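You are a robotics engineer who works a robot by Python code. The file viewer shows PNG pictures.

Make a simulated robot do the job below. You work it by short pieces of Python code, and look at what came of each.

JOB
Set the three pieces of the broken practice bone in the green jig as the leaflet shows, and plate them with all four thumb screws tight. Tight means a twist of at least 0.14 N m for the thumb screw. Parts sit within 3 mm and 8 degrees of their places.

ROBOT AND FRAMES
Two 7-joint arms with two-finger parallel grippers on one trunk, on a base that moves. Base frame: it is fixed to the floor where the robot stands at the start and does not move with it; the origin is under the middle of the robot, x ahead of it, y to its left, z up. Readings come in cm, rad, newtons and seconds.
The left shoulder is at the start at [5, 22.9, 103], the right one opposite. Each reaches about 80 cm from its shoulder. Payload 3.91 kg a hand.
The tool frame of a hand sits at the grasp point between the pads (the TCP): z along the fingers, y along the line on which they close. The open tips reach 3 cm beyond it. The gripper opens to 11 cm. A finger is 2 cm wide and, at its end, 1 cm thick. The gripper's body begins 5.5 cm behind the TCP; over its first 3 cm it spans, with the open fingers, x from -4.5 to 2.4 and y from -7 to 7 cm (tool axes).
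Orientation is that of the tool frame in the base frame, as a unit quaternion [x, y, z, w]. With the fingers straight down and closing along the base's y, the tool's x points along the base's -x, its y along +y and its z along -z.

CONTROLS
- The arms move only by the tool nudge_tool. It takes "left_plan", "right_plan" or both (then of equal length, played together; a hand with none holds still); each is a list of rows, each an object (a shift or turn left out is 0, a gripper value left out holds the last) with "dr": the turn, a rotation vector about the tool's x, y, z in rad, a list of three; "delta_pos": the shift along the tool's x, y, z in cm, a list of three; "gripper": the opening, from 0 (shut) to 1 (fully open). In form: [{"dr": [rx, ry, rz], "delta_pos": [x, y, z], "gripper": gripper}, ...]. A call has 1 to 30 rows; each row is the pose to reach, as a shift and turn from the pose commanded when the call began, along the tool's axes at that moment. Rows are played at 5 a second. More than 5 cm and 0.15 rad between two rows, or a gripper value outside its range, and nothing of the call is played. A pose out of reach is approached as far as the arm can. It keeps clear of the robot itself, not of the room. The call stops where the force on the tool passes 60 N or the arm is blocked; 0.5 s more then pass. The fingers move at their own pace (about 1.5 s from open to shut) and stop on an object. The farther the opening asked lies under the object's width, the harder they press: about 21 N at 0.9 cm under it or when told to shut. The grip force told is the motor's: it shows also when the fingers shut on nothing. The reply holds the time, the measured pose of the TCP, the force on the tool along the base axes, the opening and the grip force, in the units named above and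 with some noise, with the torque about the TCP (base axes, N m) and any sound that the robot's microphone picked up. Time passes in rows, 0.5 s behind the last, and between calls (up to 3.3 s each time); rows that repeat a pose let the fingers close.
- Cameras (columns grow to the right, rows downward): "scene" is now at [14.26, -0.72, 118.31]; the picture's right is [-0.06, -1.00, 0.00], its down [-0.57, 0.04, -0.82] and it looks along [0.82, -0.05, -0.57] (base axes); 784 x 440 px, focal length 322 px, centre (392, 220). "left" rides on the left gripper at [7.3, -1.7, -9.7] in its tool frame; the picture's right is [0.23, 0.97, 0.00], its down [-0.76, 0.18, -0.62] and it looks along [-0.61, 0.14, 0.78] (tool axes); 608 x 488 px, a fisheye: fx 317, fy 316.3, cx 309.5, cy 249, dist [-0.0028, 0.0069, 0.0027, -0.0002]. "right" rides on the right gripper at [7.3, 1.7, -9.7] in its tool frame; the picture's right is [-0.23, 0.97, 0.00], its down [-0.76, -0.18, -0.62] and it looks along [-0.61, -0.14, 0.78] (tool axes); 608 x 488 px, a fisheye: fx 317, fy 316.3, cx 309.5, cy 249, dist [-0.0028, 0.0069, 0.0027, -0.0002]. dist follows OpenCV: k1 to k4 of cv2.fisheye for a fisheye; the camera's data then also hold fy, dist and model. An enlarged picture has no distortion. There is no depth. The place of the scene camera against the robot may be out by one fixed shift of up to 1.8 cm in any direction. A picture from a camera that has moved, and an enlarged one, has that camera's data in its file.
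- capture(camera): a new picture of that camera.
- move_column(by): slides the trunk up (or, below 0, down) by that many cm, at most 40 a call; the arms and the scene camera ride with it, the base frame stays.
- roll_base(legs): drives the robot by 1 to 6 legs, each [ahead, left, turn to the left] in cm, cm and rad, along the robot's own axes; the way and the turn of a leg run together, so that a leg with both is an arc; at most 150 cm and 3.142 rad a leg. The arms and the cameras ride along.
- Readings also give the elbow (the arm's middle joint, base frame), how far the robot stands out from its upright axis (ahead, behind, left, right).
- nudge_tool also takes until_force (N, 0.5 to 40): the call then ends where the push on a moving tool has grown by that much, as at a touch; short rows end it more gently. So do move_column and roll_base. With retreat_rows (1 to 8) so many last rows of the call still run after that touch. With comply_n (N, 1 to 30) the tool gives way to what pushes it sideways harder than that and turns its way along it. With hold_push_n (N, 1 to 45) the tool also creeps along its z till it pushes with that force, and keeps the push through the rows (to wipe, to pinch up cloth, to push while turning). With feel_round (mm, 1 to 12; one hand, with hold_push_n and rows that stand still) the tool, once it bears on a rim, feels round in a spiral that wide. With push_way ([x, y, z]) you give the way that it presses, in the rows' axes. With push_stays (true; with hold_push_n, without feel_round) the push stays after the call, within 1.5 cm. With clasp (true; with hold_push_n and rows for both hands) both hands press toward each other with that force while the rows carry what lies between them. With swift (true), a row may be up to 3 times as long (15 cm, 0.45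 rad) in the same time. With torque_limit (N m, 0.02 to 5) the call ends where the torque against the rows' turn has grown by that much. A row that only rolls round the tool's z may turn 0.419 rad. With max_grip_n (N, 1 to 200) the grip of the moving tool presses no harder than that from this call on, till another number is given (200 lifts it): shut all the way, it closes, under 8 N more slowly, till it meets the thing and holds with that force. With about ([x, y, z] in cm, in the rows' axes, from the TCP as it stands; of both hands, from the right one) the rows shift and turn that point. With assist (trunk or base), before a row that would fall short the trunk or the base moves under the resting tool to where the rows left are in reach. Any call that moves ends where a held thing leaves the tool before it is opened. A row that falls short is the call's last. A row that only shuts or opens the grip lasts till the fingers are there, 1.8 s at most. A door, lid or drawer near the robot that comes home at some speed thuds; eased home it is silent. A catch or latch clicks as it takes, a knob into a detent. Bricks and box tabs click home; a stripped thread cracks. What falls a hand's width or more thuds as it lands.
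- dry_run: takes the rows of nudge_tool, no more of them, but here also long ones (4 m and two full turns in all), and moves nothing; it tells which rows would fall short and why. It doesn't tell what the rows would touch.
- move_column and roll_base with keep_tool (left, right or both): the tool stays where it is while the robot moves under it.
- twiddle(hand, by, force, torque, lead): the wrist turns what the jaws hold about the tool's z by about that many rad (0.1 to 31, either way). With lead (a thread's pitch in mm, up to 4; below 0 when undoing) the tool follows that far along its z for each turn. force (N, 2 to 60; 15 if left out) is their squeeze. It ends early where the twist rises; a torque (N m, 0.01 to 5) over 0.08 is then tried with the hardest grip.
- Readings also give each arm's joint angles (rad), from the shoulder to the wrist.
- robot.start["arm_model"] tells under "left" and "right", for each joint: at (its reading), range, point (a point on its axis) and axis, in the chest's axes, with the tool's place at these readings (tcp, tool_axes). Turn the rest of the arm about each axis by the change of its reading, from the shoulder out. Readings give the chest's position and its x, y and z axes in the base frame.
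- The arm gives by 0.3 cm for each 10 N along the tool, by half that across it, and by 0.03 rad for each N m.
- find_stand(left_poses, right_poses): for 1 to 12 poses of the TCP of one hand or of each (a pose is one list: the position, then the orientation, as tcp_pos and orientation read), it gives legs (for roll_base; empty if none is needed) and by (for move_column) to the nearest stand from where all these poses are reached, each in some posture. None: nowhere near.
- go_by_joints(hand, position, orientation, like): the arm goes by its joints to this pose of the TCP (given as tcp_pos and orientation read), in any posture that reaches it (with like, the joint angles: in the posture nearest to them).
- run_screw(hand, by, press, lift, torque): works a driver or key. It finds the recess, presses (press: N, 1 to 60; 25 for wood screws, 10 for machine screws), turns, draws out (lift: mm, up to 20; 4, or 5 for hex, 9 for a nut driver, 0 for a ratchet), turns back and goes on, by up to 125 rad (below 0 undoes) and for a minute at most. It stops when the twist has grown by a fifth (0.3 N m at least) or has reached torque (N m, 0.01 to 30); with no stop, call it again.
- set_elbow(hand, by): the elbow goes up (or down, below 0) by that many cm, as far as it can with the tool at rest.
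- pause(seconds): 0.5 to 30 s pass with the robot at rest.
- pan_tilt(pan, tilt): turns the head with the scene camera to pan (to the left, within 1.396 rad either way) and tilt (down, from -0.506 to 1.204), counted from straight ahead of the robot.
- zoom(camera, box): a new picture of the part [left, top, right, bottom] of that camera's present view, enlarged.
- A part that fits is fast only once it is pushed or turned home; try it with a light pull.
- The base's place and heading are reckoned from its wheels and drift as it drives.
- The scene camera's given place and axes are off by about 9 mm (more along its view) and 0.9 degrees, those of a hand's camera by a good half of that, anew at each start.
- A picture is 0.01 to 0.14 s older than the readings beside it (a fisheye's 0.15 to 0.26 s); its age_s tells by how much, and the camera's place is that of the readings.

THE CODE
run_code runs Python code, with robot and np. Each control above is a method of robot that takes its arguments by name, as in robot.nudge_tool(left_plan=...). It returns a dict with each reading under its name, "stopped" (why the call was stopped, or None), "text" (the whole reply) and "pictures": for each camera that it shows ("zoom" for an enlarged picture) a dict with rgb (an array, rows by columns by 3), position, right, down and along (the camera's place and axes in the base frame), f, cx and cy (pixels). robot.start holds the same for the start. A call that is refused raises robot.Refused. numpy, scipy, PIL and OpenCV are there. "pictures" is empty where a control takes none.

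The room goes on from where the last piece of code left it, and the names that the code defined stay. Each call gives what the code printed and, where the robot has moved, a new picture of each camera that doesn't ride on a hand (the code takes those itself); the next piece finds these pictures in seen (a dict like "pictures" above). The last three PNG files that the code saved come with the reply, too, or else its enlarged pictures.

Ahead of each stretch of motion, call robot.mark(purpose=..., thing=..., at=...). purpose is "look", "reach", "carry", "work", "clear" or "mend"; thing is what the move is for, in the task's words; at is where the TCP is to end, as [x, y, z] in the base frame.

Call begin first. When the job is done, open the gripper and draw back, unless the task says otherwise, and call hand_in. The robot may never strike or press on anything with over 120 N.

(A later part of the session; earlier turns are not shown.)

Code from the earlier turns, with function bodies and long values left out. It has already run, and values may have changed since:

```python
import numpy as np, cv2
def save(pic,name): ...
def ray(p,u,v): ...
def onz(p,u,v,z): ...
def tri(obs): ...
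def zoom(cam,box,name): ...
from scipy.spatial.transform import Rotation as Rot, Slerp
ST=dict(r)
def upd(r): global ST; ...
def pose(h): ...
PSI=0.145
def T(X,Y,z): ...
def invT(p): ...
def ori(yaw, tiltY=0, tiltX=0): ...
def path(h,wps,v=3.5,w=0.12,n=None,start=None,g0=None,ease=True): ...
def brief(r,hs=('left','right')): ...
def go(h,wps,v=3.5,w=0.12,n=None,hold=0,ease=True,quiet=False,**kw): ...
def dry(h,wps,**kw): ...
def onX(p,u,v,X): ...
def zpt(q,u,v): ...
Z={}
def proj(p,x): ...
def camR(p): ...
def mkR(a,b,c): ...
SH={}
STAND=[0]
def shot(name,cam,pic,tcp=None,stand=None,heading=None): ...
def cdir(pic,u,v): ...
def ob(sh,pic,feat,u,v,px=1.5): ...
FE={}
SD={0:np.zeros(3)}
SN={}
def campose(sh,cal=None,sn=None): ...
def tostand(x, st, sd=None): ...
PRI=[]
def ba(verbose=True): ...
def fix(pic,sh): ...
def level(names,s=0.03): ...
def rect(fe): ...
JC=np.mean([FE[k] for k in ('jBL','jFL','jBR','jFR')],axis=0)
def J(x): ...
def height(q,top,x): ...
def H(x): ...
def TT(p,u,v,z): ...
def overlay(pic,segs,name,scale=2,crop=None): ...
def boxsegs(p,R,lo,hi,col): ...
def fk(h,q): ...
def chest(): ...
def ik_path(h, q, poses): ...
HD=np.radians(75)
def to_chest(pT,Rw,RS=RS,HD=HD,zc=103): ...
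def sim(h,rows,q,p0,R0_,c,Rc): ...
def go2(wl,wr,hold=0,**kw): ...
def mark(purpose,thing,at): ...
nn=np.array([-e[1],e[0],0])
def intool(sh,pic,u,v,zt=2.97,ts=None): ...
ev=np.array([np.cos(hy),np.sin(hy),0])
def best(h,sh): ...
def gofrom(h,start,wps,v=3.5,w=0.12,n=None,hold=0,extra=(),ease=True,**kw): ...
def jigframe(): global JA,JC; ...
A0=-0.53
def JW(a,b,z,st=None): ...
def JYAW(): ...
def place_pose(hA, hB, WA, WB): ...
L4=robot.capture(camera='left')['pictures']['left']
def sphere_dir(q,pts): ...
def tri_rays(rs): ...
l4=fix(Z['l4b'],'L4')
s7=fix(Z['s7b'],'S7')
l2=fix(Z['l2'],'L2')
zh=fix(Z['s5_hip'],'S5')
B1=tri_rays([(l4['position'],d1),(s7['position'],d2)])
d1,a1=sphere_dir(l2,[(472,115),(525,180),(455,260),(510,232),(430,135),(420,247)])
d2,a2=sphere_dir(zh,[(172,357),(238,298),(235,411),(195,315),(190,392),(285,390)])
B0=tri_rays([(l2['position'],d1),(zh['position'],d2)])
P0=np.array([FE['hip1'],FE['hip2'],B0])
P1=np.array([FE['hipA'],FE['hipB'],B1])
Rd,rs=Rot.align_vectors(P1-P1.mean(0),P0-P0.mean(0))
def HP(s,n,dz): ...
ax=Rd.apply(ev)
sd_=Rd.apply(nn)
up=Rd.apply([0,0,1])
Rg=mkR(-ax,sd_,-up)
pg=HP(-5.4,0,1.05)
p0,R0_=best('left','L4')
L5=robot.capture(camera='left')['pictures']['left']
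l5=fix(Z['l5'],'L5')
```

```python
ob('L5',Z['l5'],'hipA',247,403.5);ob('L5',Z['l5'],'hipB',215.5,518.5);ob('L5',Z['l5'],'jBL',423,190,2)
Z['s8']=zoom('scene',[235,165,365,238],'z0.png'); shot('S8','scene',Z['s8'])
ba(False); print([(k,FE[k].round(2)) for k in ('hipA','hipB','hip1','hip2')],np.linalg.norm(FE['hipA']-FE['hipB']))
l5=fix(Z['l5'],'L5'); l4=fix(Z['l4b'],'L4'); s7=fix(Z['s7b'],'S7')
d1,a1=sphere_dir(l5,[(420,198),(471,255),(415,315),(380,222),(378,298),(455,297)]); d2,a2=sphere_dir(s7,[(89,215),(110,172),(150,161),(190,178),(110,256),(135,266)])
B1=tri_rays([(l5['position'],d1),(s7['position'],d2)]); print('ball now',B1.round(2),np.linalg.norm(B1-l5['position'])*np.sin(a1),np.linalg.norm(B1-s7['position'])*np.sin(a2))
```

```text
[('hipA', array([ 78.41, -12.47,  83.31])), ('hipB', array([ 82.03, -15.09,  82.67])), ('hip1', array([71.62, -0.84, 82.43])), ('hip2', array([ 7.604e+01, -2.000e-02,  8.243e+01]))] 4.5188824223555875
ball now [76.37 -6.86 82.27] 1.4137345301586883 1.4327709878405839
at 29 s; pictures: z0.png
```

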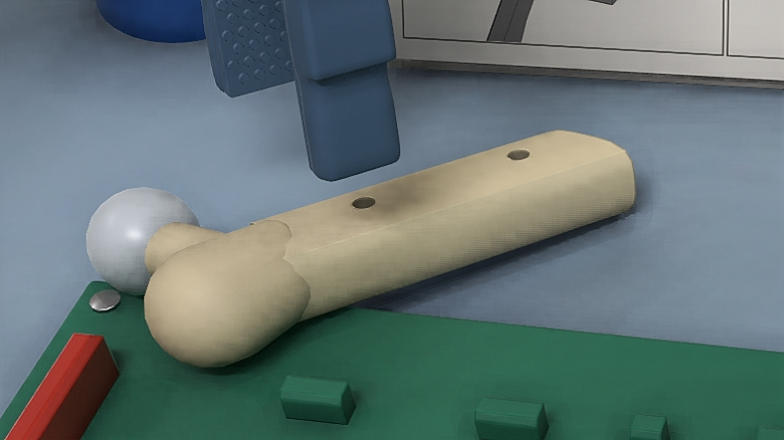

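```python
B0z=B0.copy(); B0z[2]=81.35
P0=np.array([FE['hip1'],FE['hip2'],B0z]); P1=np.array([FE['hipA'],FE['hipB'],B1])
Rd,rs=Rot.align_vectors(P1-P1.mean(0),P0-P0.mean(0))
ax=Rd.apply(ev); sd_=Rd.apply(nn); up=Rd.apply([0,0,1]); print(rs,up)
Rg=mkR(-ax,sd_,-up); pg=HP(-5.4,0,0.95); print(pg,[J(HP(s,n,-2.05)) for s in(-4.4,-6.4) for n in(-2.3,-1.3,2.3)])
r=gofrom('left',best('left','L5'),[(pg,Rg,0.42)],v=1.4,extra=[0.0,0.0])
Z['l6']=zoom('left',[190,40,450,300],'z0.png'); shot('L6','left',Z['l6'])
yg=np.arctan2(ax[1],ax[0])
r=gofrom('left',best('left','L6'),[(pg+[-0.3,-0.3,3.2],ori(yg-0.05))],v=0.9,w=0.06,hold=2)
Z['l7']=zoom('left',[190,40,450,300],'z1.png'); shot('L7','left',Z['l7'])
Z['s9']=zoom('scene',[225,150,365,229],'z2.png'); shot('S9','scene',Z['s9'])
```

```text
0.0739933063192158 [0.21029264 0.06061715 0.97575743]
[ 77.91666782 -11.84230856  84.33082579] [array([ 4.81,  7.25, 81.67]), array([ 5.49,  7.96, 81.49]), array([ 7.94, 10.53, 80.87]), array([ 3.41,  8.65, 81.94]), array([ 4.09,  9.36, 81.76]), array([ 6.54, 11.93, 81.14])]
stopped: None t 31.1
left pos [77.78, -11.89, 84.39] q [0.308, 0.945, -0.062, -0.092] F [-1.2, 0.6, 1.0] T [-0.02, 0.02, 0.0] w 2.57 gf 21.4 j [1.588, 0.819, -1.597, 1.635, 1.765, -1.682, 0.058] elb [57.27, 6.45, 103.4]
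  > left joints allow a turn about the tool's z of: [2.967, -2.967]
stopped: None t 32.6
left pos [77.54, -12.23, 87.55] q [0.338, 0.941, -0.002, -0.002] F [-0.1, 0.2, -0.7] T [-0.01, 0.03, 0.02] w 2.57 gf 20.7 j [1.66, 0.894, -1.581, 1.826, 1.644, -1.616, 0.106] elb [55.18, 7.9, 104.93]
  > left joints allow a turn about the tool's z of: [2.967, -2.793]
at 33 s; pictures: scene, z0.png, z1.png, z2.png
```

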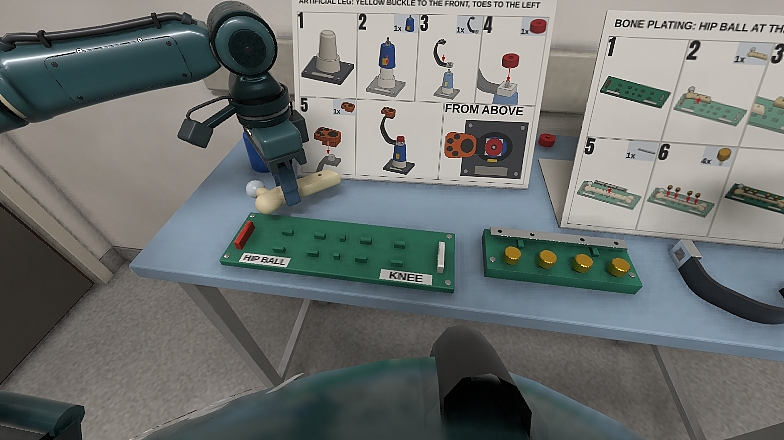

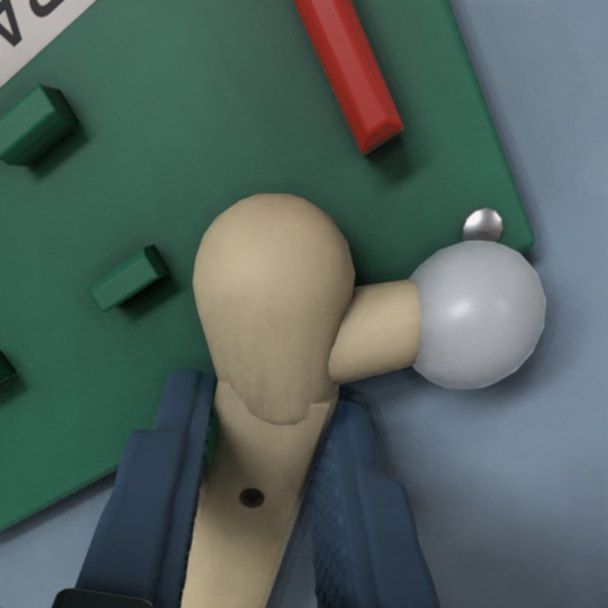

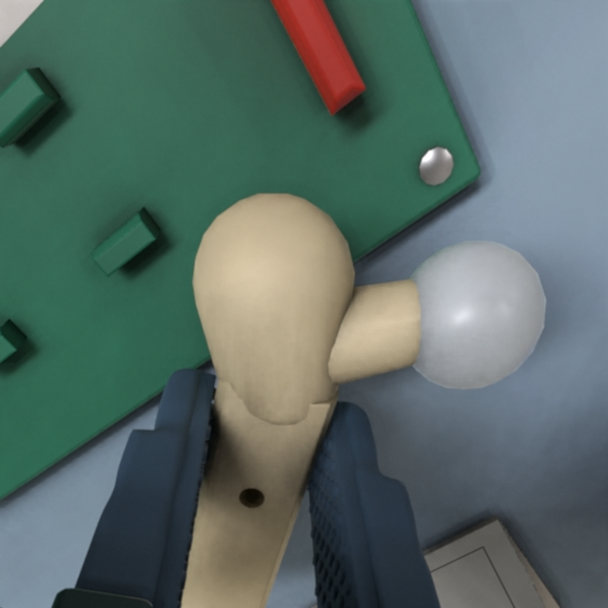

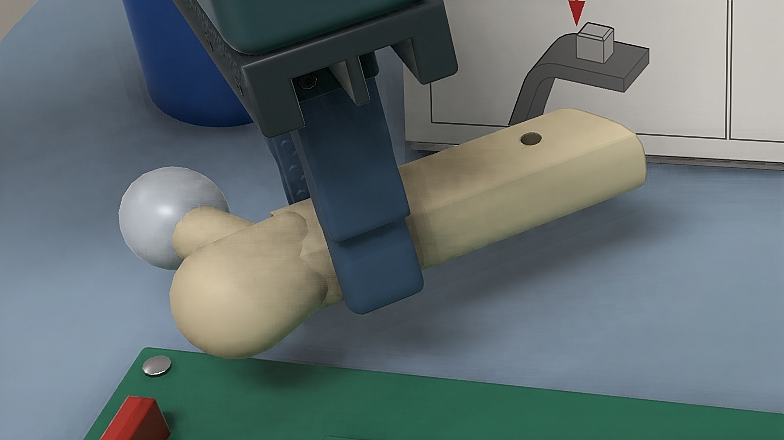

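```python
Z['l7b']=zoom('left',[220,200,370,350],'z0.png')
ob('L7',Z['l7'],'jBL',436,166,2); ob('S9',Z['s9'],'jBL',156.5,365.5); ob('L6',Z['l6'],'jBL',483,226,3); ba(False)
l7=fix(Z['l7'],'L7'); s9=fix(Z['s9'],'S9'); tp,tR=best('left','L7')
d1,a1=sphere_dir(l7,[(480,240),(546,305),(470,389),(425,263),(420,362),(525,365)]); d2,a2=sphere_dir(s9,[(119,217),(172,167),(135,180),(215,184),(135,255),(170,270)])
B2=tri_rays([(l7['position'],d1),(s9['position'],d2)]); print('ball in tool',tR.inv().apply(B2-tp).round(2),np.linalg.norm(B2-l7['position'])*np.sin(a1),np.linalg.norm(B2-s9['position'])*np.sin(a2))
for zt in (0.8,0.95,1.1): print(zt,intool('L7',Z['l7'],251.5,497,zt),intool('S9',Z['s9'],531,138.5,zt,ts='L7'))
```

```text
ball in tool [3.87 3.51 2.13] 1.4097877316118645 1.4345867154178056
0.8 [-0.71 -0.09  0.8 ] [-5.32 -0.39  0.8 ]
0.95 [-0.82 -0.07  0.95] [-5.39 -0.2   0.95]
1.1 [-0.94 -0.05  1.1 ] [-5.45 -0.    1.1 ]
at 33 s; pictures: z0.png
```

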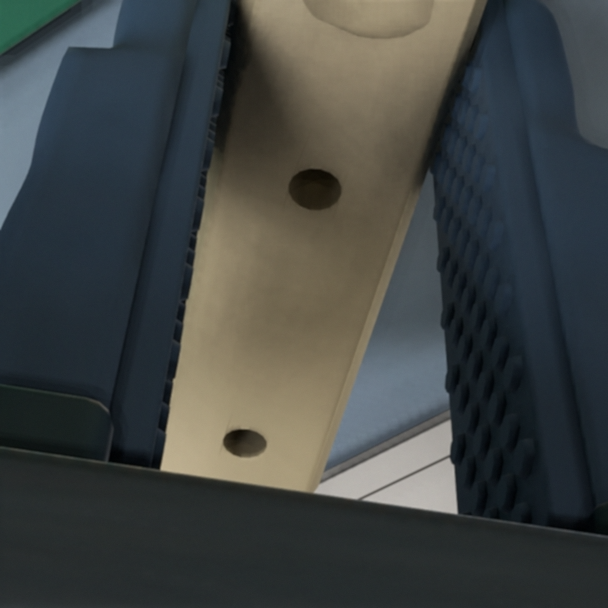

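```python
x,res=tri([(fix(Z['l7b'],'L7'),244.5,442.5),(s9,531,138.5)]); print(tR.inv().apply(x-tp).round(2),res)
zt=tR.inv().apply(x-tp)[2]
hA=intool('L7',Z['l7b'],315,189,zt); hB=intool('L7',Z['l7b'],244.5,442.5,zt); print(hA,hB,np.linalg.norm(hA-hB))
jigframe(); ZJ=JC[2]-0.08; ZB=ZJ+2.4
pp,Rp,yw=place_pose(hA,hB,JW(A0,7.9,ZB),JW(A0,3.4,ZB)); print(pp,J(pp),yw)
mark('carry','hip piece to the green jig',pp)
r=gofrom('left',(tp,tR),[((tp+pp)/2+[0,0,1.5],ori((yg+yw)/2)),(pp+[0,0,1.7],Rp)],v=1.5,w=0.1,hold=2)
Z['l8']=zoom('left',[170,30,470,330],'z0.png'); shot('L8','left',Z['l8'])
Z['s10']=zoom('scene',[210,190,360,274],'z1.png'); shot('S10','scene',Z['s10'])
```

```text
[-5.42 -0.07  1.07] [0.03 0.03]
[-0.94 -0.05  1.07] [-5.37 -0.08  1.07] 4.430101578970848
[ 71.30121689 -13.6658747   84.72122781] [-0.48  8.81 84.72] -1.4196697810945078
stopped: None t 34.9
left pos [71.24, -13.86, 86.47] q [0.651, 0.759, 0.001, 0.0] F [0.4, 0.4, -0.4] T [0.03, 0.02, 0.02] w 2.57 gf 21.1 j [1.627, 1.004, -1.569, 2.103, 1.618, -1.597, -0.454] elb [52.28, 9.6, 104.33]
  > left joints allow a turn about the tool's z of: [2.443, -3.491]
at 35 s; pictures: scene, z0.png, z1.png
```

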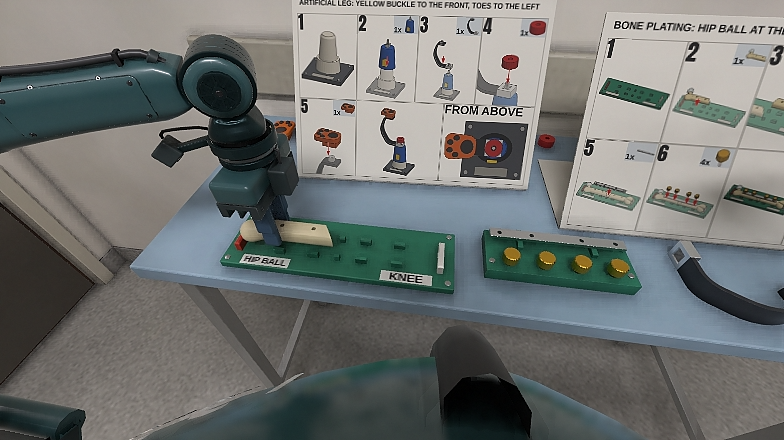

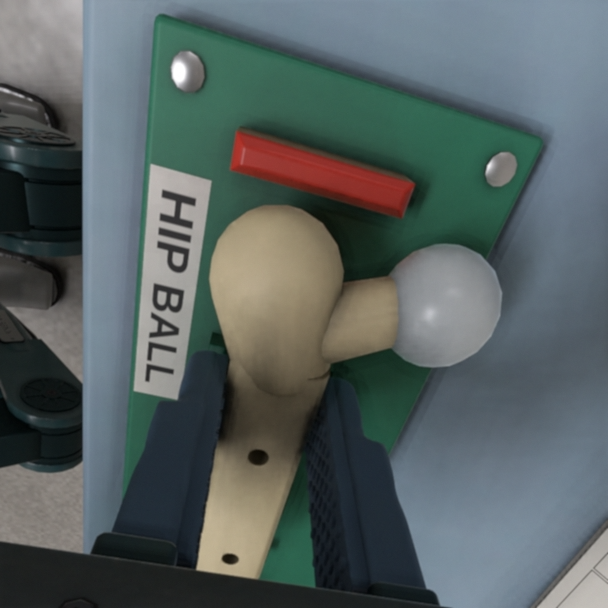

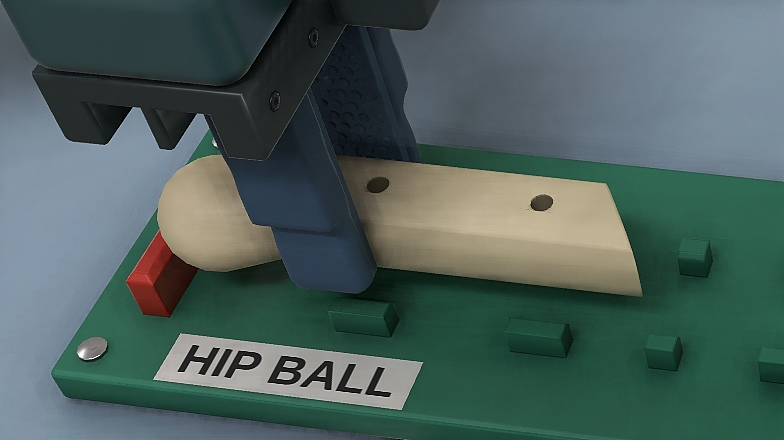

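```python
ob('L8',Z['l8'],'jFL',187.5,71.5,2); ob('L8',Z['l8'],'jBL',501,169,2); ob('S10',Z['s10'],'jFL',92,348.5)
Z['s10b']=zoom('scene',[330,218,466,294],'z1.png'); 
ob('L8',Z['l8'],'hA8',258,457,1);ob('L8',Z['l8'],'hB8',229.5,559,1);ob('S10',Z['s10'],'hA8',378,185,1);ob('S10',Z['s10'],'hB8',541.5,203,1)
ba(False); jigframe()
def J(x,st=0):
    if st: 
        d=SD[st]; c=np.array([75,-30,0.]); x=Rot.from_euler('z',-d[2]).apply(np.array(x)-c-[d[0],d[1],0])+c
    d=Rot.from_euler('z',-JA).apply(np.array(x)-JC); return np.array([d[0],d[1],x[2]]).round(2)
print(J(FE['hA8']),J(FE['hB8']),JC, J(best('left','L8')[0]))
l8=fix(Z['l8'],'L8'); s10=fix(Z['s10'],'S10')
print('troch end',J(onz(l8,278,205,84.3)),J(onz(l8,278,205,84.6)),'red top inner edge',J(onz(l8,232,170,82.5)),J(onz(l8,403,218,82.5)))
print('blocks',[J(onz(s10,u,v,JC[2]-.08)) for u,v in [(335,331),(391,337),(399,320),(509,351),(565,357),(572,339),(682,275),(708,277)]])
```

```text
[-0.58  7.77 85.35] [-0.58  3.27 85.33] [ 73.0493168  -22.32193061  81.34989048] [-0.54  8.73 86.47]
troch end [-1.49 13.88 84.3 ] [-1.51 13.93 84.6 ] red top inner edge [-2.66 14.02 82.5 ] [ 1.76 14.01 82.5 ]
blocks [array([-2.5 ,  9.3 , 81.27]), array([-2.48,  7.69, 81.27]), array([-1.88,  7.69, 81.27]), array([-2.49,  4.31, 81.27]), array([-2.47,  2.73, 81.27]), array([-1.84,  2.73, 81.27]), array([ 0.84,  0.33, 81.27]), array([ 0.87, -0.42, 81.27])]
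at 35 s; pictures: z1.png
```

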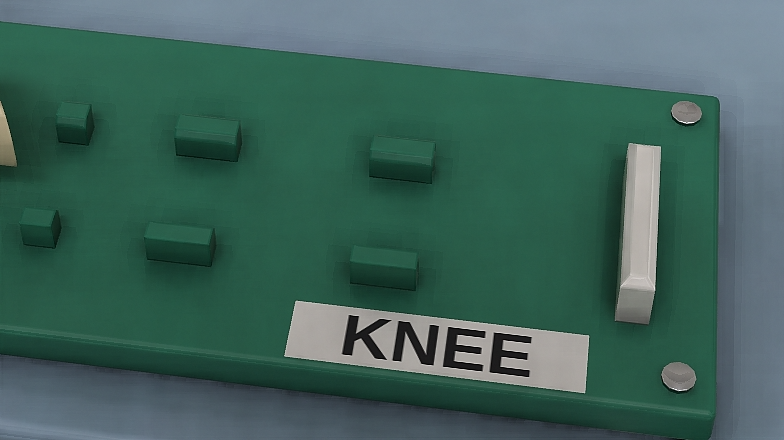

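```python
A0=-0.5
tp,tR=best('left','L8')
dd=Rot.from_euler('z',JA).apply([0.08,0.10,0])
r=gofrom('left',(tp,tR),[(tp+dd+[0,0,-0.4],tR),(tp+dd+[0,0,-1.45],tR)],v=0.35,ease=False,hold=1,until_force=3)
Z['s11']=zoom('scene',[210,190,360,274],'z1.png'); shot('S11','scene',Z['s11'])
Z['l9']=zoom('left',[170,30,470,330],'z0.png'); shot('L9','left',Z['l9'])
```

```text
stopped: stopped in row 6 (left hand): the force on the tool changed by as much as was asked; the commanded pose now lies on the row's line, as far along as the tool got t 36.7
left pos [71.34, -13.56, 85.01] q [0.651, 0.759, 0.002, 0.0] F [0.7, -0.3, 0.9] T [-0.02, 0.0, 0.02] w 2.57 gf 20.6 j [1.597, 1.009, -1.581, 2.1, 1.587, -1.574, -0.461] elb [52.17, 9.59, 104.18]
  > left joints allow a turn about the tool's z of: [2.443, -3.316]
  > stopped in row 6 (left hand): the force on the tool changed by as much as was asked; the commanded pose now lies on the row's line, as far along as the tool got
at 37 s; pictures: scene, z1.png, z0.png
```

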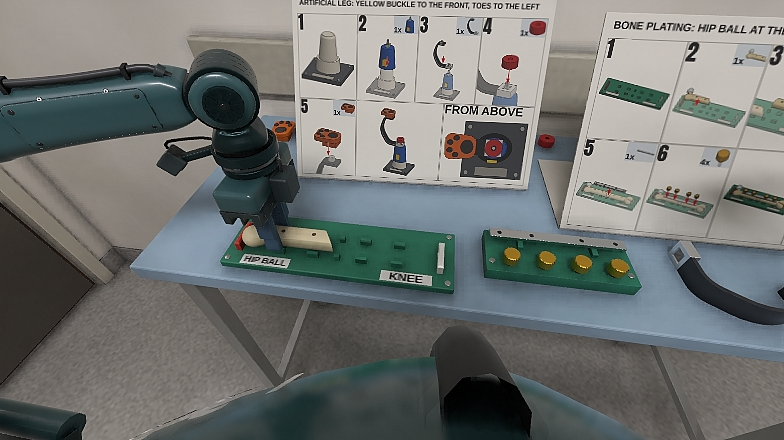

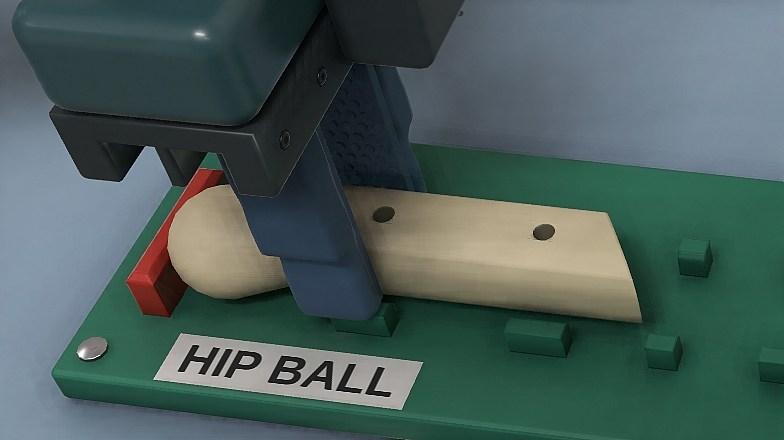

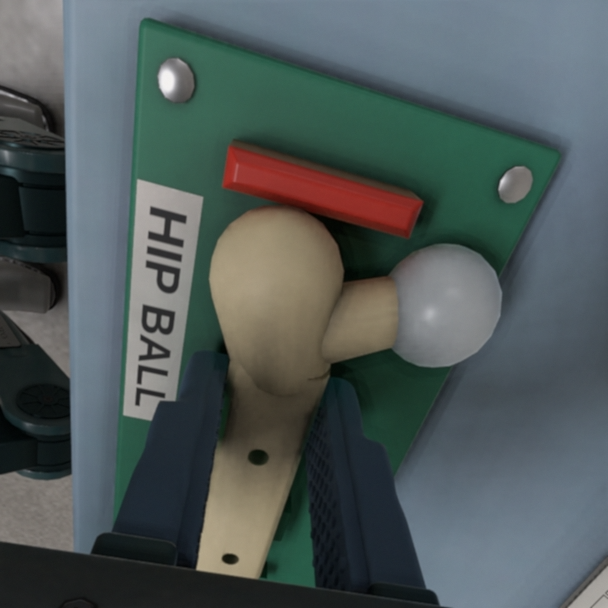

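```python
x,res=tri([(fix(Z['l9'],'L9'),229.5,559),(fix(Z['s11'],'S11'),543.5,232)]); print(J(x),res)
tp,tR=best('left','L9'); c,Rc=chest()
pl_wait=c+Rc@np.array([37,24,-2.0])
mark('clear','hip piece in the green jig',pl_wait)
rows=[{'delta_pos':[0,0,0],'gripper':0.33}]
rest=path('left',[(tp+[0,0,4],tR,0.38),(pl_wait,tR,0.4)],v=2.8,start=(tp,tR),g0=0.33)
r=upd(robot.nudge_tool(left_plan=rows+rest)); brief(r,('left',))
Z['s12']=zoom('scene',[215,195,365,279],'z1.png'); shot('S12','scene',Z['s12'])
Z['l10']=zoom('left',[170,0,430,260],'z0.png'); shot('L10','left',Z['l10'])
```

```text
[-0.46  3.5  83.99] [0.01 0.01]
stopped: None t 39.1
left pos [69.36, -12.41, 101.79] q [0.65, 0.76, 0.002, 0.002] F [-0.2, 0.3, 0.1] T [0.01, -0.03, 0.0] w 4.32 gf 0.0 j [1.937, 1.002, -1.415, 2.002, 1.957, -1.895, -0.471] elb [51.31, 9.61, 110.29]
  > left joints allow a turn about the tool's z of: [2.443, -3.491]
at 39 s; pictures: scene, z1.png, z0.png
```

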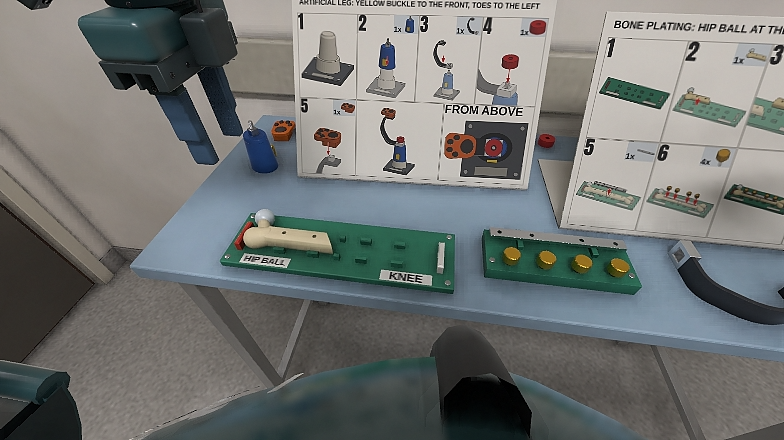

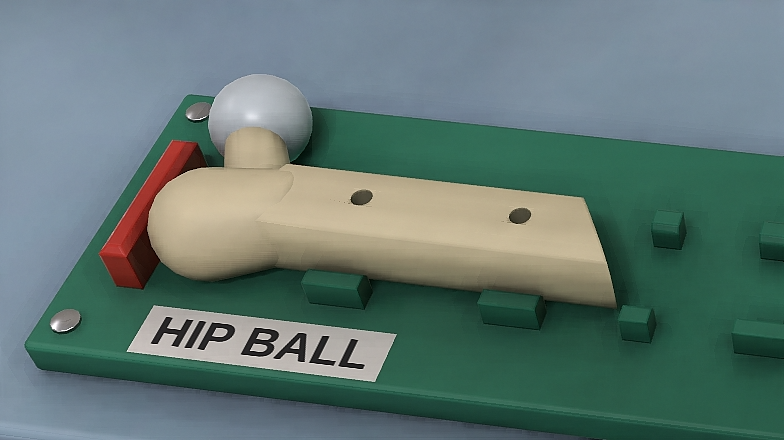

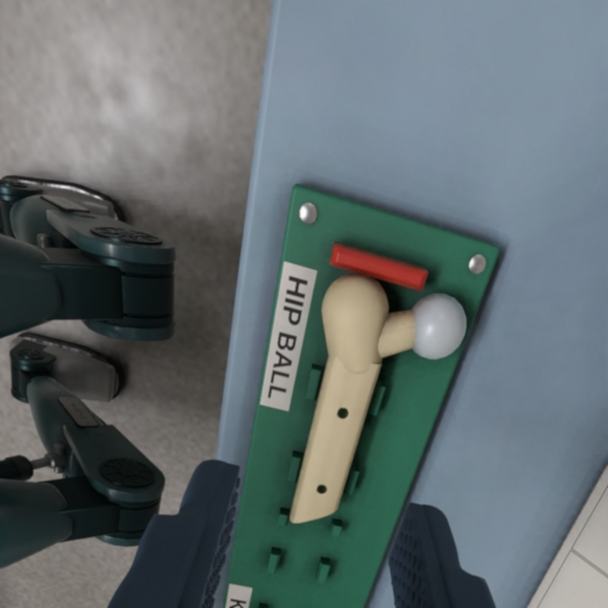

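```python
ob('S12',Z['s12'],'jFL',65.5,320.5); ob('S12',Z['s12'],'jBL',199,111,2)
ob('L10',Z['l10'],'jFL',308,213,2); ob('L10',Z['l10'],'jBL',477.5,264,2)
ob('S12',Z['s12'],'h1',361.5,197.5,1);ob('S12',Z['s12'],'h2',520,215.5,1);ob('L10',Z['l10'],'h1',342.5,413,1.5);ob('L10',Z['l10'],'h2',321.5,489,1.5)
ba(False); jigframe(); print(J(FE['h1']),J(FE['h2']))
def leg(frm,to):
    dth=to[2]-frm[2]; d=Rot.from_euler('z',-frm[2]).apply([to[0]-frm[0],to[1]-frm[1],0])[:2]
    if abs(dth)<1e-4: return [float(d[0]),float(d[1]),0.0]
    M=np.array([[np.sin(dth)/dth,-(1-np.cos(dth))/dth],[(1-np.cos(dth))/dth,np.sin(dth)/dth]]); a=np.linalg.solve(M,d); return [float(a[0]),float(a[1]),float(dth)]
def robT():
    x,y,h=ST['robot x, y, heading']; return np.r_[invT([x,y,0])[:2],h-PSI]
a=robT(); b=np.array([-33,-130,a[2]]); cc=np.array([-14,-149,HD]); legs=[leg(a,b),leg(b,cc)]; print(a,legs)
mark('reach','knee piece of the practice bone behind the leaflet',T(34,-117,102))
r=upd(robot.roll_base(legs=legs)); brief(r); print(robT())
r=upd(robot.pan_tilt(pan=-0.6,tilt=0.5))
STAND[0]=1; SD[1]=np.zeros(3)
R4=robot.capture(camera='right')['pictures']['right']; shot('R4','right',R4); save(R4,'right.png')
print(invT(pose('right')[0]),invT(ST['right_elbow']))
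```

```text
[-0.59  7.89 83.74] [-0.66  3.38 83.8 ]
[-3.24236819e+01 -4.27941088e+01 -6.00000000e-03] [[-0.05307548727330031, -87.20777936265615, 0.0], [3.859264818739977, -28.6496008606102, 1.3149969389957472]]
stopped: None t 50.5
left pos [51.18, -105.92, 101.65] q [0.086, 0.996, 0.003, 0.0] F [0.7, -0.3, -0.5] T [0.0, 0.01, 0.0] w 4.32 gf 0.0 j [1.936, 1.0, -1.415, 2.002, 1.957, -1.895, -0.469] elb [24.66, -116.07, 110.39]
right pos [113.07, -111.33, 101.87] q [0.613, 0.699, 0.302, -0.213] F [-0.3, 1.2, -0.3] T [-0.02, -0.01, 0.01] w 5.45 gf 0.0 j [2.168, 1.567, -1.716, 2.15, -1.691, 1.286, 0.293] elb [122.08, -150.38, 104.25]
  > cut short: leg 2
[ -16.52052933 -152.09905033    1.232     ]
[  33.68050712 -123.69464152  101.87      ] [  36.57050849 -163.56058177  104.59      ]
at 52 s; pictures: scene, right.png
```

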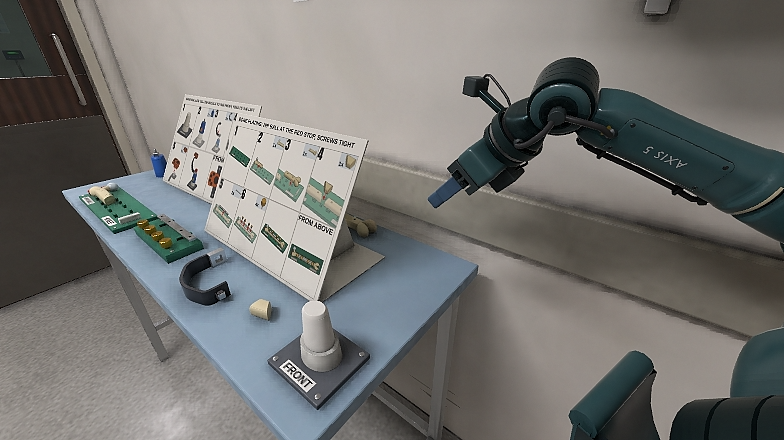

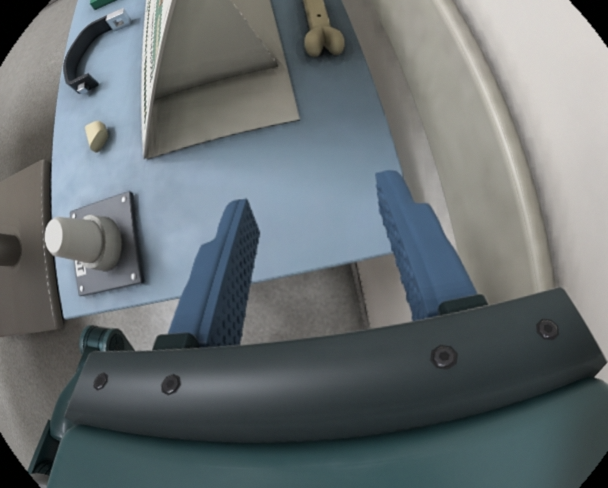

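```python
S13=seen['scene']; shot('S13','scene',S13)
Z['s13_k']=zoom('scene',[310,190,440,263],'z0.png')
Z['r4_k']=zoom('right',[270,0,390,120],'z1.png')
Z['s13_w']=zoom('scene',[205,275,335,348],'z2.png')
```

```text
at 52 s; pictures: z0.png, z1.png, z2.png
```

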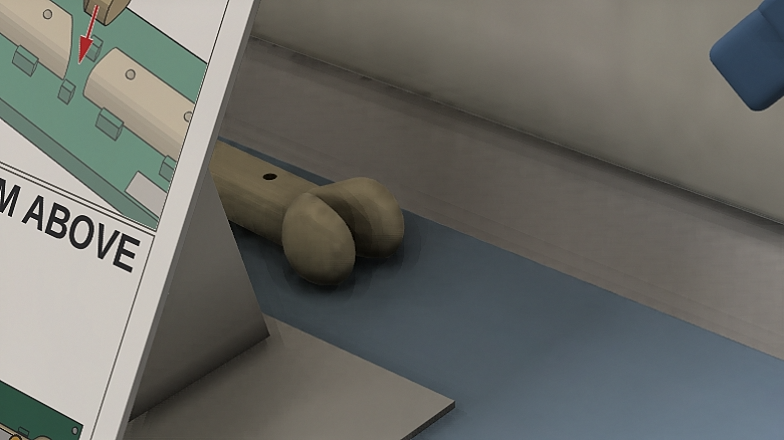

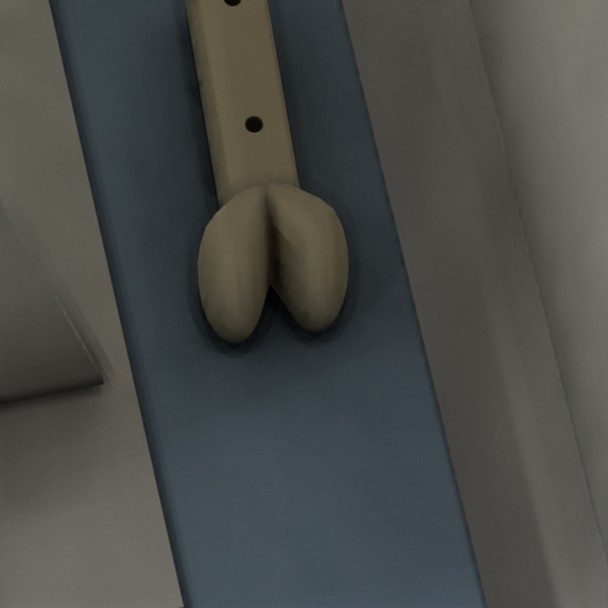

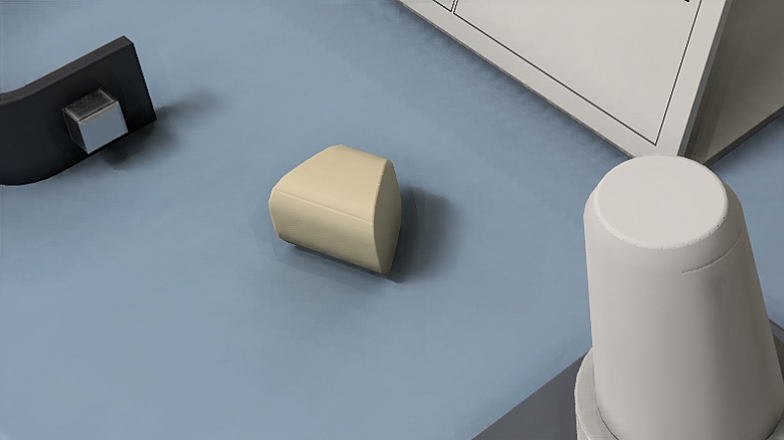

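```python
Z['s13_j']=zoom('scene',[70,175,215,265],'z0.png')
Z['r4_w']=zoom('right',[40,90,180,300],'z1.png')
Z['s13_st']=zoom('scene',[245,300,445,412],'z2.png')
```

```text
at 52 s; pictures: z0.png, z1.png, z2.png
```

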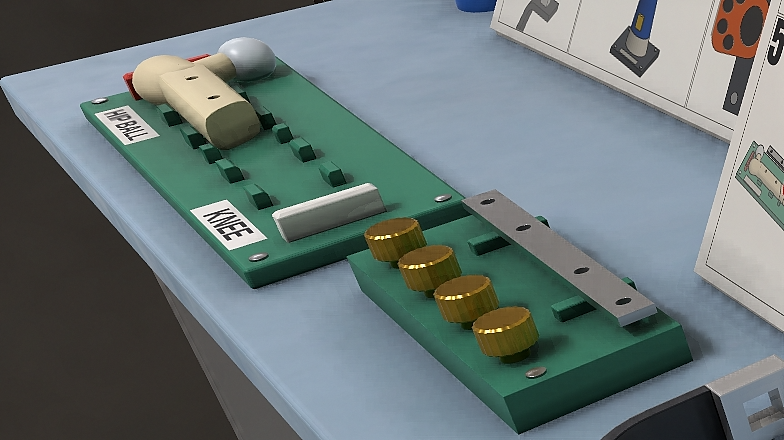

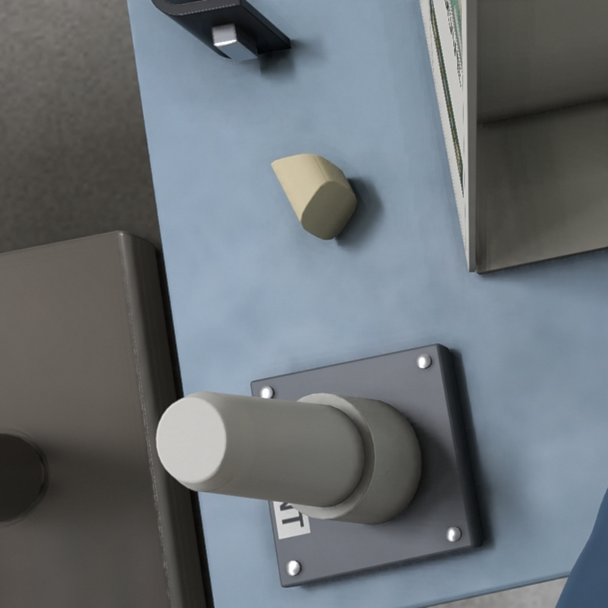

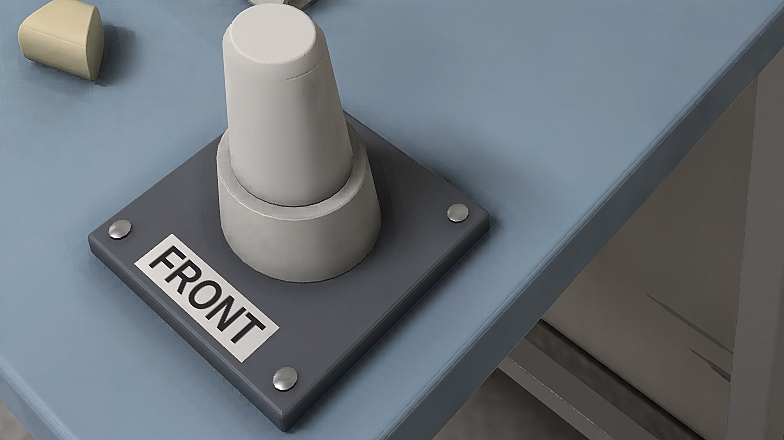

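```python
for f,u,v in [('jFL',99,101),('jFR',258,257),('jBR',443,198),('pl1',486,201),('pl2',523,227.5),('pl3',580.5,270.5),('pl4',623,301),('tR',536,372.5),('h1',192,77.5),('h2',214,96.5)]: ob('S13',Z['s13_j'],f,u,v,1.5)
for f,u,v in [('stFL',120,229),('stFR',285,378.5),('stBR',457.5,212.5)]: ob('S13',Z['s13_st'],f,u,v,1.5)
for f,u,v in [('stFL',267,393),('stFR',293.5,568),('stBR',453.5,534.5)]: ob('R4',Z['r4_w'],f,u,v,1.5)
ob('S13',Z['s13_k'],'k1',269.5,177,1.5); ob('R4',Z['r4_k'],'k1',254,124.5,1.5)
ob('S13',Z['s13_k'],'lfbase',456,402,2); ob('R4',R4,'lfbase',299.5,119.5,0.7)
ob('S13',Z['s13_k'],'strut',270,336,2); ob('R4',Z['r4_k'],'strut',103,383,2)
PRI.append(level(['stFL','stFR','stBR']))
ba()
def W(x,st=None):  # reckoned frame at the stand -> table coordinates
    d=SD[STAND[0] if st is None else st]; c=np.array([75,-30,0.]); return invT(Rot.from_euler('z',-d[2]).apply(np.array(x)-c-[d[0],d[1],0])+c)
def TW(X,Y,z): return tostand(T(X,Y,z),STAND[0])
r4=fix(Z['r4_k'],'R4'); r4f=fix(R4,'R4'); s13=fix(S13,'S13')
kz=FE['k1'][2]
print('k2',W(onz(r4,232.5,-1,kz)).round(2),'sides',[W(onz(r4,u,v,kz-1.0)).round(2) for u,v in [(186,0),(219,205),(268,0),(299,185)]])
print('condyles',[W(onz(r4,u,v,82)).round(2) for u,v in [(198,265),(236,343),(318,333),(349,250),(267,184)]])
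print('rear edge',W(onz(r4,372,120,80.05)).round(2),'rail top',[W(onz(r4f,u,v,95.5)).round(1) for u,v in [(470,60),(528,200),(540,280)]],[W(onz(r4f,u,v,95.5)).round(1) for u,v in [(486,60),(543,200),(554,280)]])
print('leaf TR',W(onz(s13,368,140,106.5)).round(1),'robot',W(np.r_[ST['robot x, y, heading'][:2],0]).round(1),'tcp',W(pose('right')[0]).round(1))
```

```text
cost 36.6 n 114
scene [-1.025e+00  1.192e+00 -2.150e+00  4.000e-03 -8.000e-03 -1.000e-03
  7.500e-02 -8.840e-01  2.550e-01]
left [ 0.037  0.284  0.136 -0.     0.001 -0.002]
right [-0.236 -0.415  0.647 -0.009  0.01  -0.005]
pad [-0.034  0.029 -0.046]
stand 1 [ 3.8752 -1.7415 -0.0261]
h1 [ 71.37 -14.59  83.73] [  6.36 -21.94  83.73] [0.07 0.07 0.11]
h2 [ 71.97 -19.06  83.76] [  6.32 -26.45  83.76] [0.07 0.06 0.11]
hA8 [ 71.37 -14.72  85.36] [  6.35 -22.07  85.36] [0.05 0.05 0.09]
hB8 [ 72.03 -19.18  85.34] [  6.35 -26.58  85.34] [0.05 0.06 0.09]
hip1 [71.62 -0.85 82.47] [ 8.6  -8.38 82.47] [0.06 0.06 0.1 ]
hip2 [ 7.604e+01 -3.000e-02  8.247e+01] [13.09 -8.21 82.47] [0.06 0.06 0.1 ]
hipA [ 78.42 -12.49  83.34] [ 13.64 -20.88  83.34] [0.06 0.05 0.1 ]
hipB [ 82.04 -15.1   82.69] [ 16.85 -23.99  82.69] [0.08 0.05 0.11]
jBL [74.86 -6.3  81.37] [ 11.02 -14.24  81.37] [0.04 0.03 0.08]
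jBR [ 79.36 -37.18  81.37] [ 11.01 -45.45  81.37] [0.06 0.06 0.08]
jFL [66.76 -7.48 81.37] [  2.83 -14.24  81.37] [0.04 0.04 0.08]
jFR [ 71.25 -38.36  81.37] [  2.82 -45.45  81.37] [0.06 0.06 0.08]
k1 [114.9  -77.76  82.81] [ 40.31 -90.74  82.81] [0.49 0.87 0.52]
lf2TL [101.89 -51.35 106.48] [ 31.25 -62.73 106.48] [0.11 0.07 0.12]
lfbase [111.55 -92.72  80.85] [  34.84 -105.05   80.85] [0.43 0.65 0.51]
pl1 [ 80.64 -44.05  83.27] [ 11.29 -52.43  83.27] [0.06 0.06 0.09]
pl2 [ 81.29 -48.5   83.27] [ 11.28 -56.93  83.27] [0.07 0.06 0.09]
pl3 [ 82.27 -55.22  83.27] [ 11.28 -63.72  83.27] [0.07 0.06 0.09]
pl4 [ 82.92 -59.68  83.27] [ 11.28 -68.22  83.27] [0.07 0.07 0.1 ]
red [111.97 -52.06  81.77] [ 41.12 -64.88  81.77] [0.21 0.13 0.28]
sc1 [ 76.5  -45.79  84.1 ] [  6.93 -53.55  84.1 ] [0.09 0.06 0.13]
sc2 [ 77.12 -50.24  84.11] [  6.91 -58.04  84.11] [0.09 0.07 0.13]
sc3 [ 77.76 -54.67  84.1 ] [  6.9  -62.52  84.1 ] [0.1  0.07 0.13]
sc4 [ 78.4  -59.1   84.11] [  6.9  -67.    84.11] [0.1  0.08 0.13]
stBR [  92.06 -109.21   81.7 ] [  13.17 -118.55   81.7 ] [0.25 0.44 0.39]
stFL [  82.83 -101.41   81.7 ] [   5.16 -109.51   81.7 ] [0.2  0.49 0.39]
stFR [  84.13 -110.35   81.7 ] [   5.15 -118.54   81.7 ] [0.22 0.43 0.39]
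strut [109.41 -84.77  80.84] [ 33.87 -96.88  80.84] [0.4  0.75 0.51]
tL [ 76.15 -43.61  82.15] [  6.9  -51.35  82.15] [0.08 0.06 0.11]
tR [ 78.76 -61.4   82.15] [  6.91 -69.32  82.15] [0.08 0.08 0.11]
worst mm [('L10', 'jBL', 1.12), ('L10', 'jFL', 0.99), ('L2', 'jFL', 0.85), ('L4', 'jFL', 0.85), ('L4', 'hipB', 0.85), ('L4', 'jBL', 0.79)]
k2 [ 40.57 -86.31  82.81] sides [array([ 39.31, -84.89,  81.81]), array([ 38.83, -92.29,  81.81]), array([ 42.02, -85.42,  81.81]), array([ 41.59, -92.13,  81.81])]
condyles [array([ 37.67, -94.38,  82.  ]), array([ 38.31, -97.27,  82.  ]), array([ 41.01, -97.47,  82.  ]), array([ 42.65, -94.86,  82.  ]), array([ 40.5 , -92.06,  82.  ])]
rear edge [ 45.2  -88.59  80.05] rail top [array([  47.5, -108.9,   95.5]), array([  48.1, -120.4,   95.5]), array([  47.6, -126.1,   95.5])] [array([  49.1, -108.9,   95.5]), array([  49.6, -120.6,   95.5]), array([  49.1, -126.5,   95.5])]
leaf TR [  31.  -104.9  106.5] robot [ -17.1 -150.5    0. ] tcp [  32.3 -120.8  101.9]
at 52 s; pictures: none, as the robot has not moved
```

```python
mark('reach','knee piece of the practice bone behind the leaflet',TW(36.1,-113.6,102))
r=upd(robot.roll_base(legs=[[8.0,-1.3,0.0]])); print(r['text'])
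STAND[0]=2; SD[2]=SD[1].copy()
S14=robot.capture(camera='scene')['pictures']['scene']; shot('S14','scene',S14)
R5=robot.capture(camera='right')['pictures']['right']; shot('R5','right',R5); save(R5,'right.png')
Z['r5_k']=zoom('right',[240,10,390,200],'z1.png')
print('robot',W(np.r_[ST['robot x, y, heading'][:2],0]).round(1),'tcp',W(pose('right')[0]).round(1),'elbow',W(ST['right_elbow']).round(1))
```

```text
clock: 56.1
left_tcp_pos: [53.32, -100.05, 101.61]
left_orientation: [0.086, 0.996, 0.003, 0.0]
left_wrist_force: [-0.2, -0.5, -0.4]
left_torque: [-0.02, 0.02, 0.02]
left_width: 4.32
left_gripper_force: 0.0
left_joint angles: [1.936, 1.0, -1.415, 2.002, 1.957, -1.895, -0.469]
left_elbow: [27.0, -110.27, 110.01]
right_tcp_pos: [115.35, -105.69, 101.88]
right_orientation: [0.613, 0.698, 0.302, -0.212]
right_wrist_force: [0.8, 0.2, 0.4]
right_torque: [0.0, -0.03, -0.03]
right_width: 5.45
right_gripper_force: 0.1
right_joint angles: [2.168, 1.567, -1.716, 2.15, -1.691, 1.286, 0.293]
right_elbow: [124.04, -144.5, 104.59]
trunk travel left (down, up): [-25.4, 24.9]
robot x, y, heading: [69.74, -141.25, 1.375]
stands out: [47.0, 29.5, 54.4, 60.0]
chest position: [69.76, -141.04, 103.44]
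chest axes: [[0.1904, 0.9817, 0.0], [-0.9817, 0.1904, 0.0], [0.0, 0.0, 1.0]]
head pan, tilt: [-0.599, 0.499]
stops so far: 1
stopped in leg 1: the robot was blocked (the scanner: something stands in the base's way); the commanded pose is now the measured one
robot [ -14.3 -145.4    0. ] tcp [  35.2 -115.5  101.9] elbow [  39.2 -155.   104.6]
at 56 s; pictures: scene, right.png, z1.png
```

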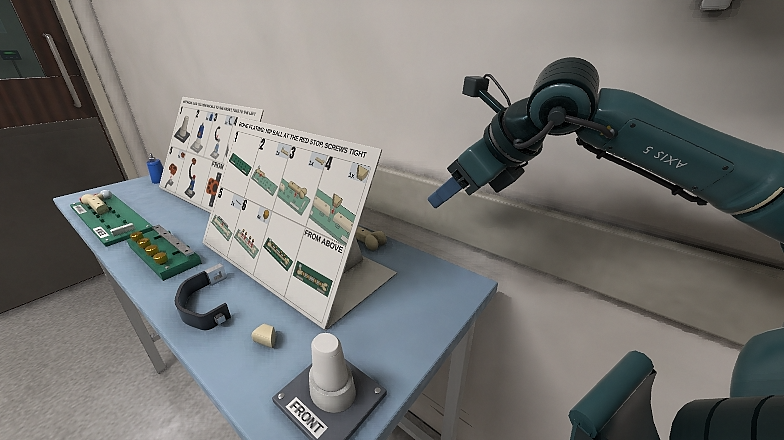

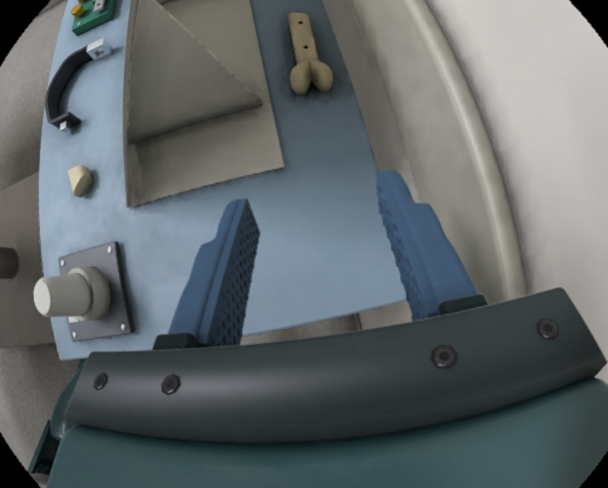

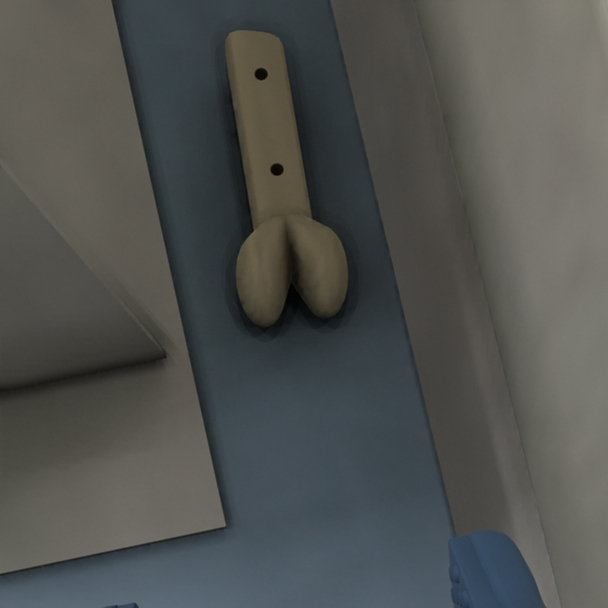

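```python
Z['s14_st']=zoom('scene',[255,320,455,432],'z0.png')
Z['r5_w']=zoom('right',[20,140,180,360],'z1.png')
Z['s14_j']=zoom('scene',[65,185,225,285],'z2.png')
```

```text
at 56 s; pictures: z0.png, z1.png, z2.png
```

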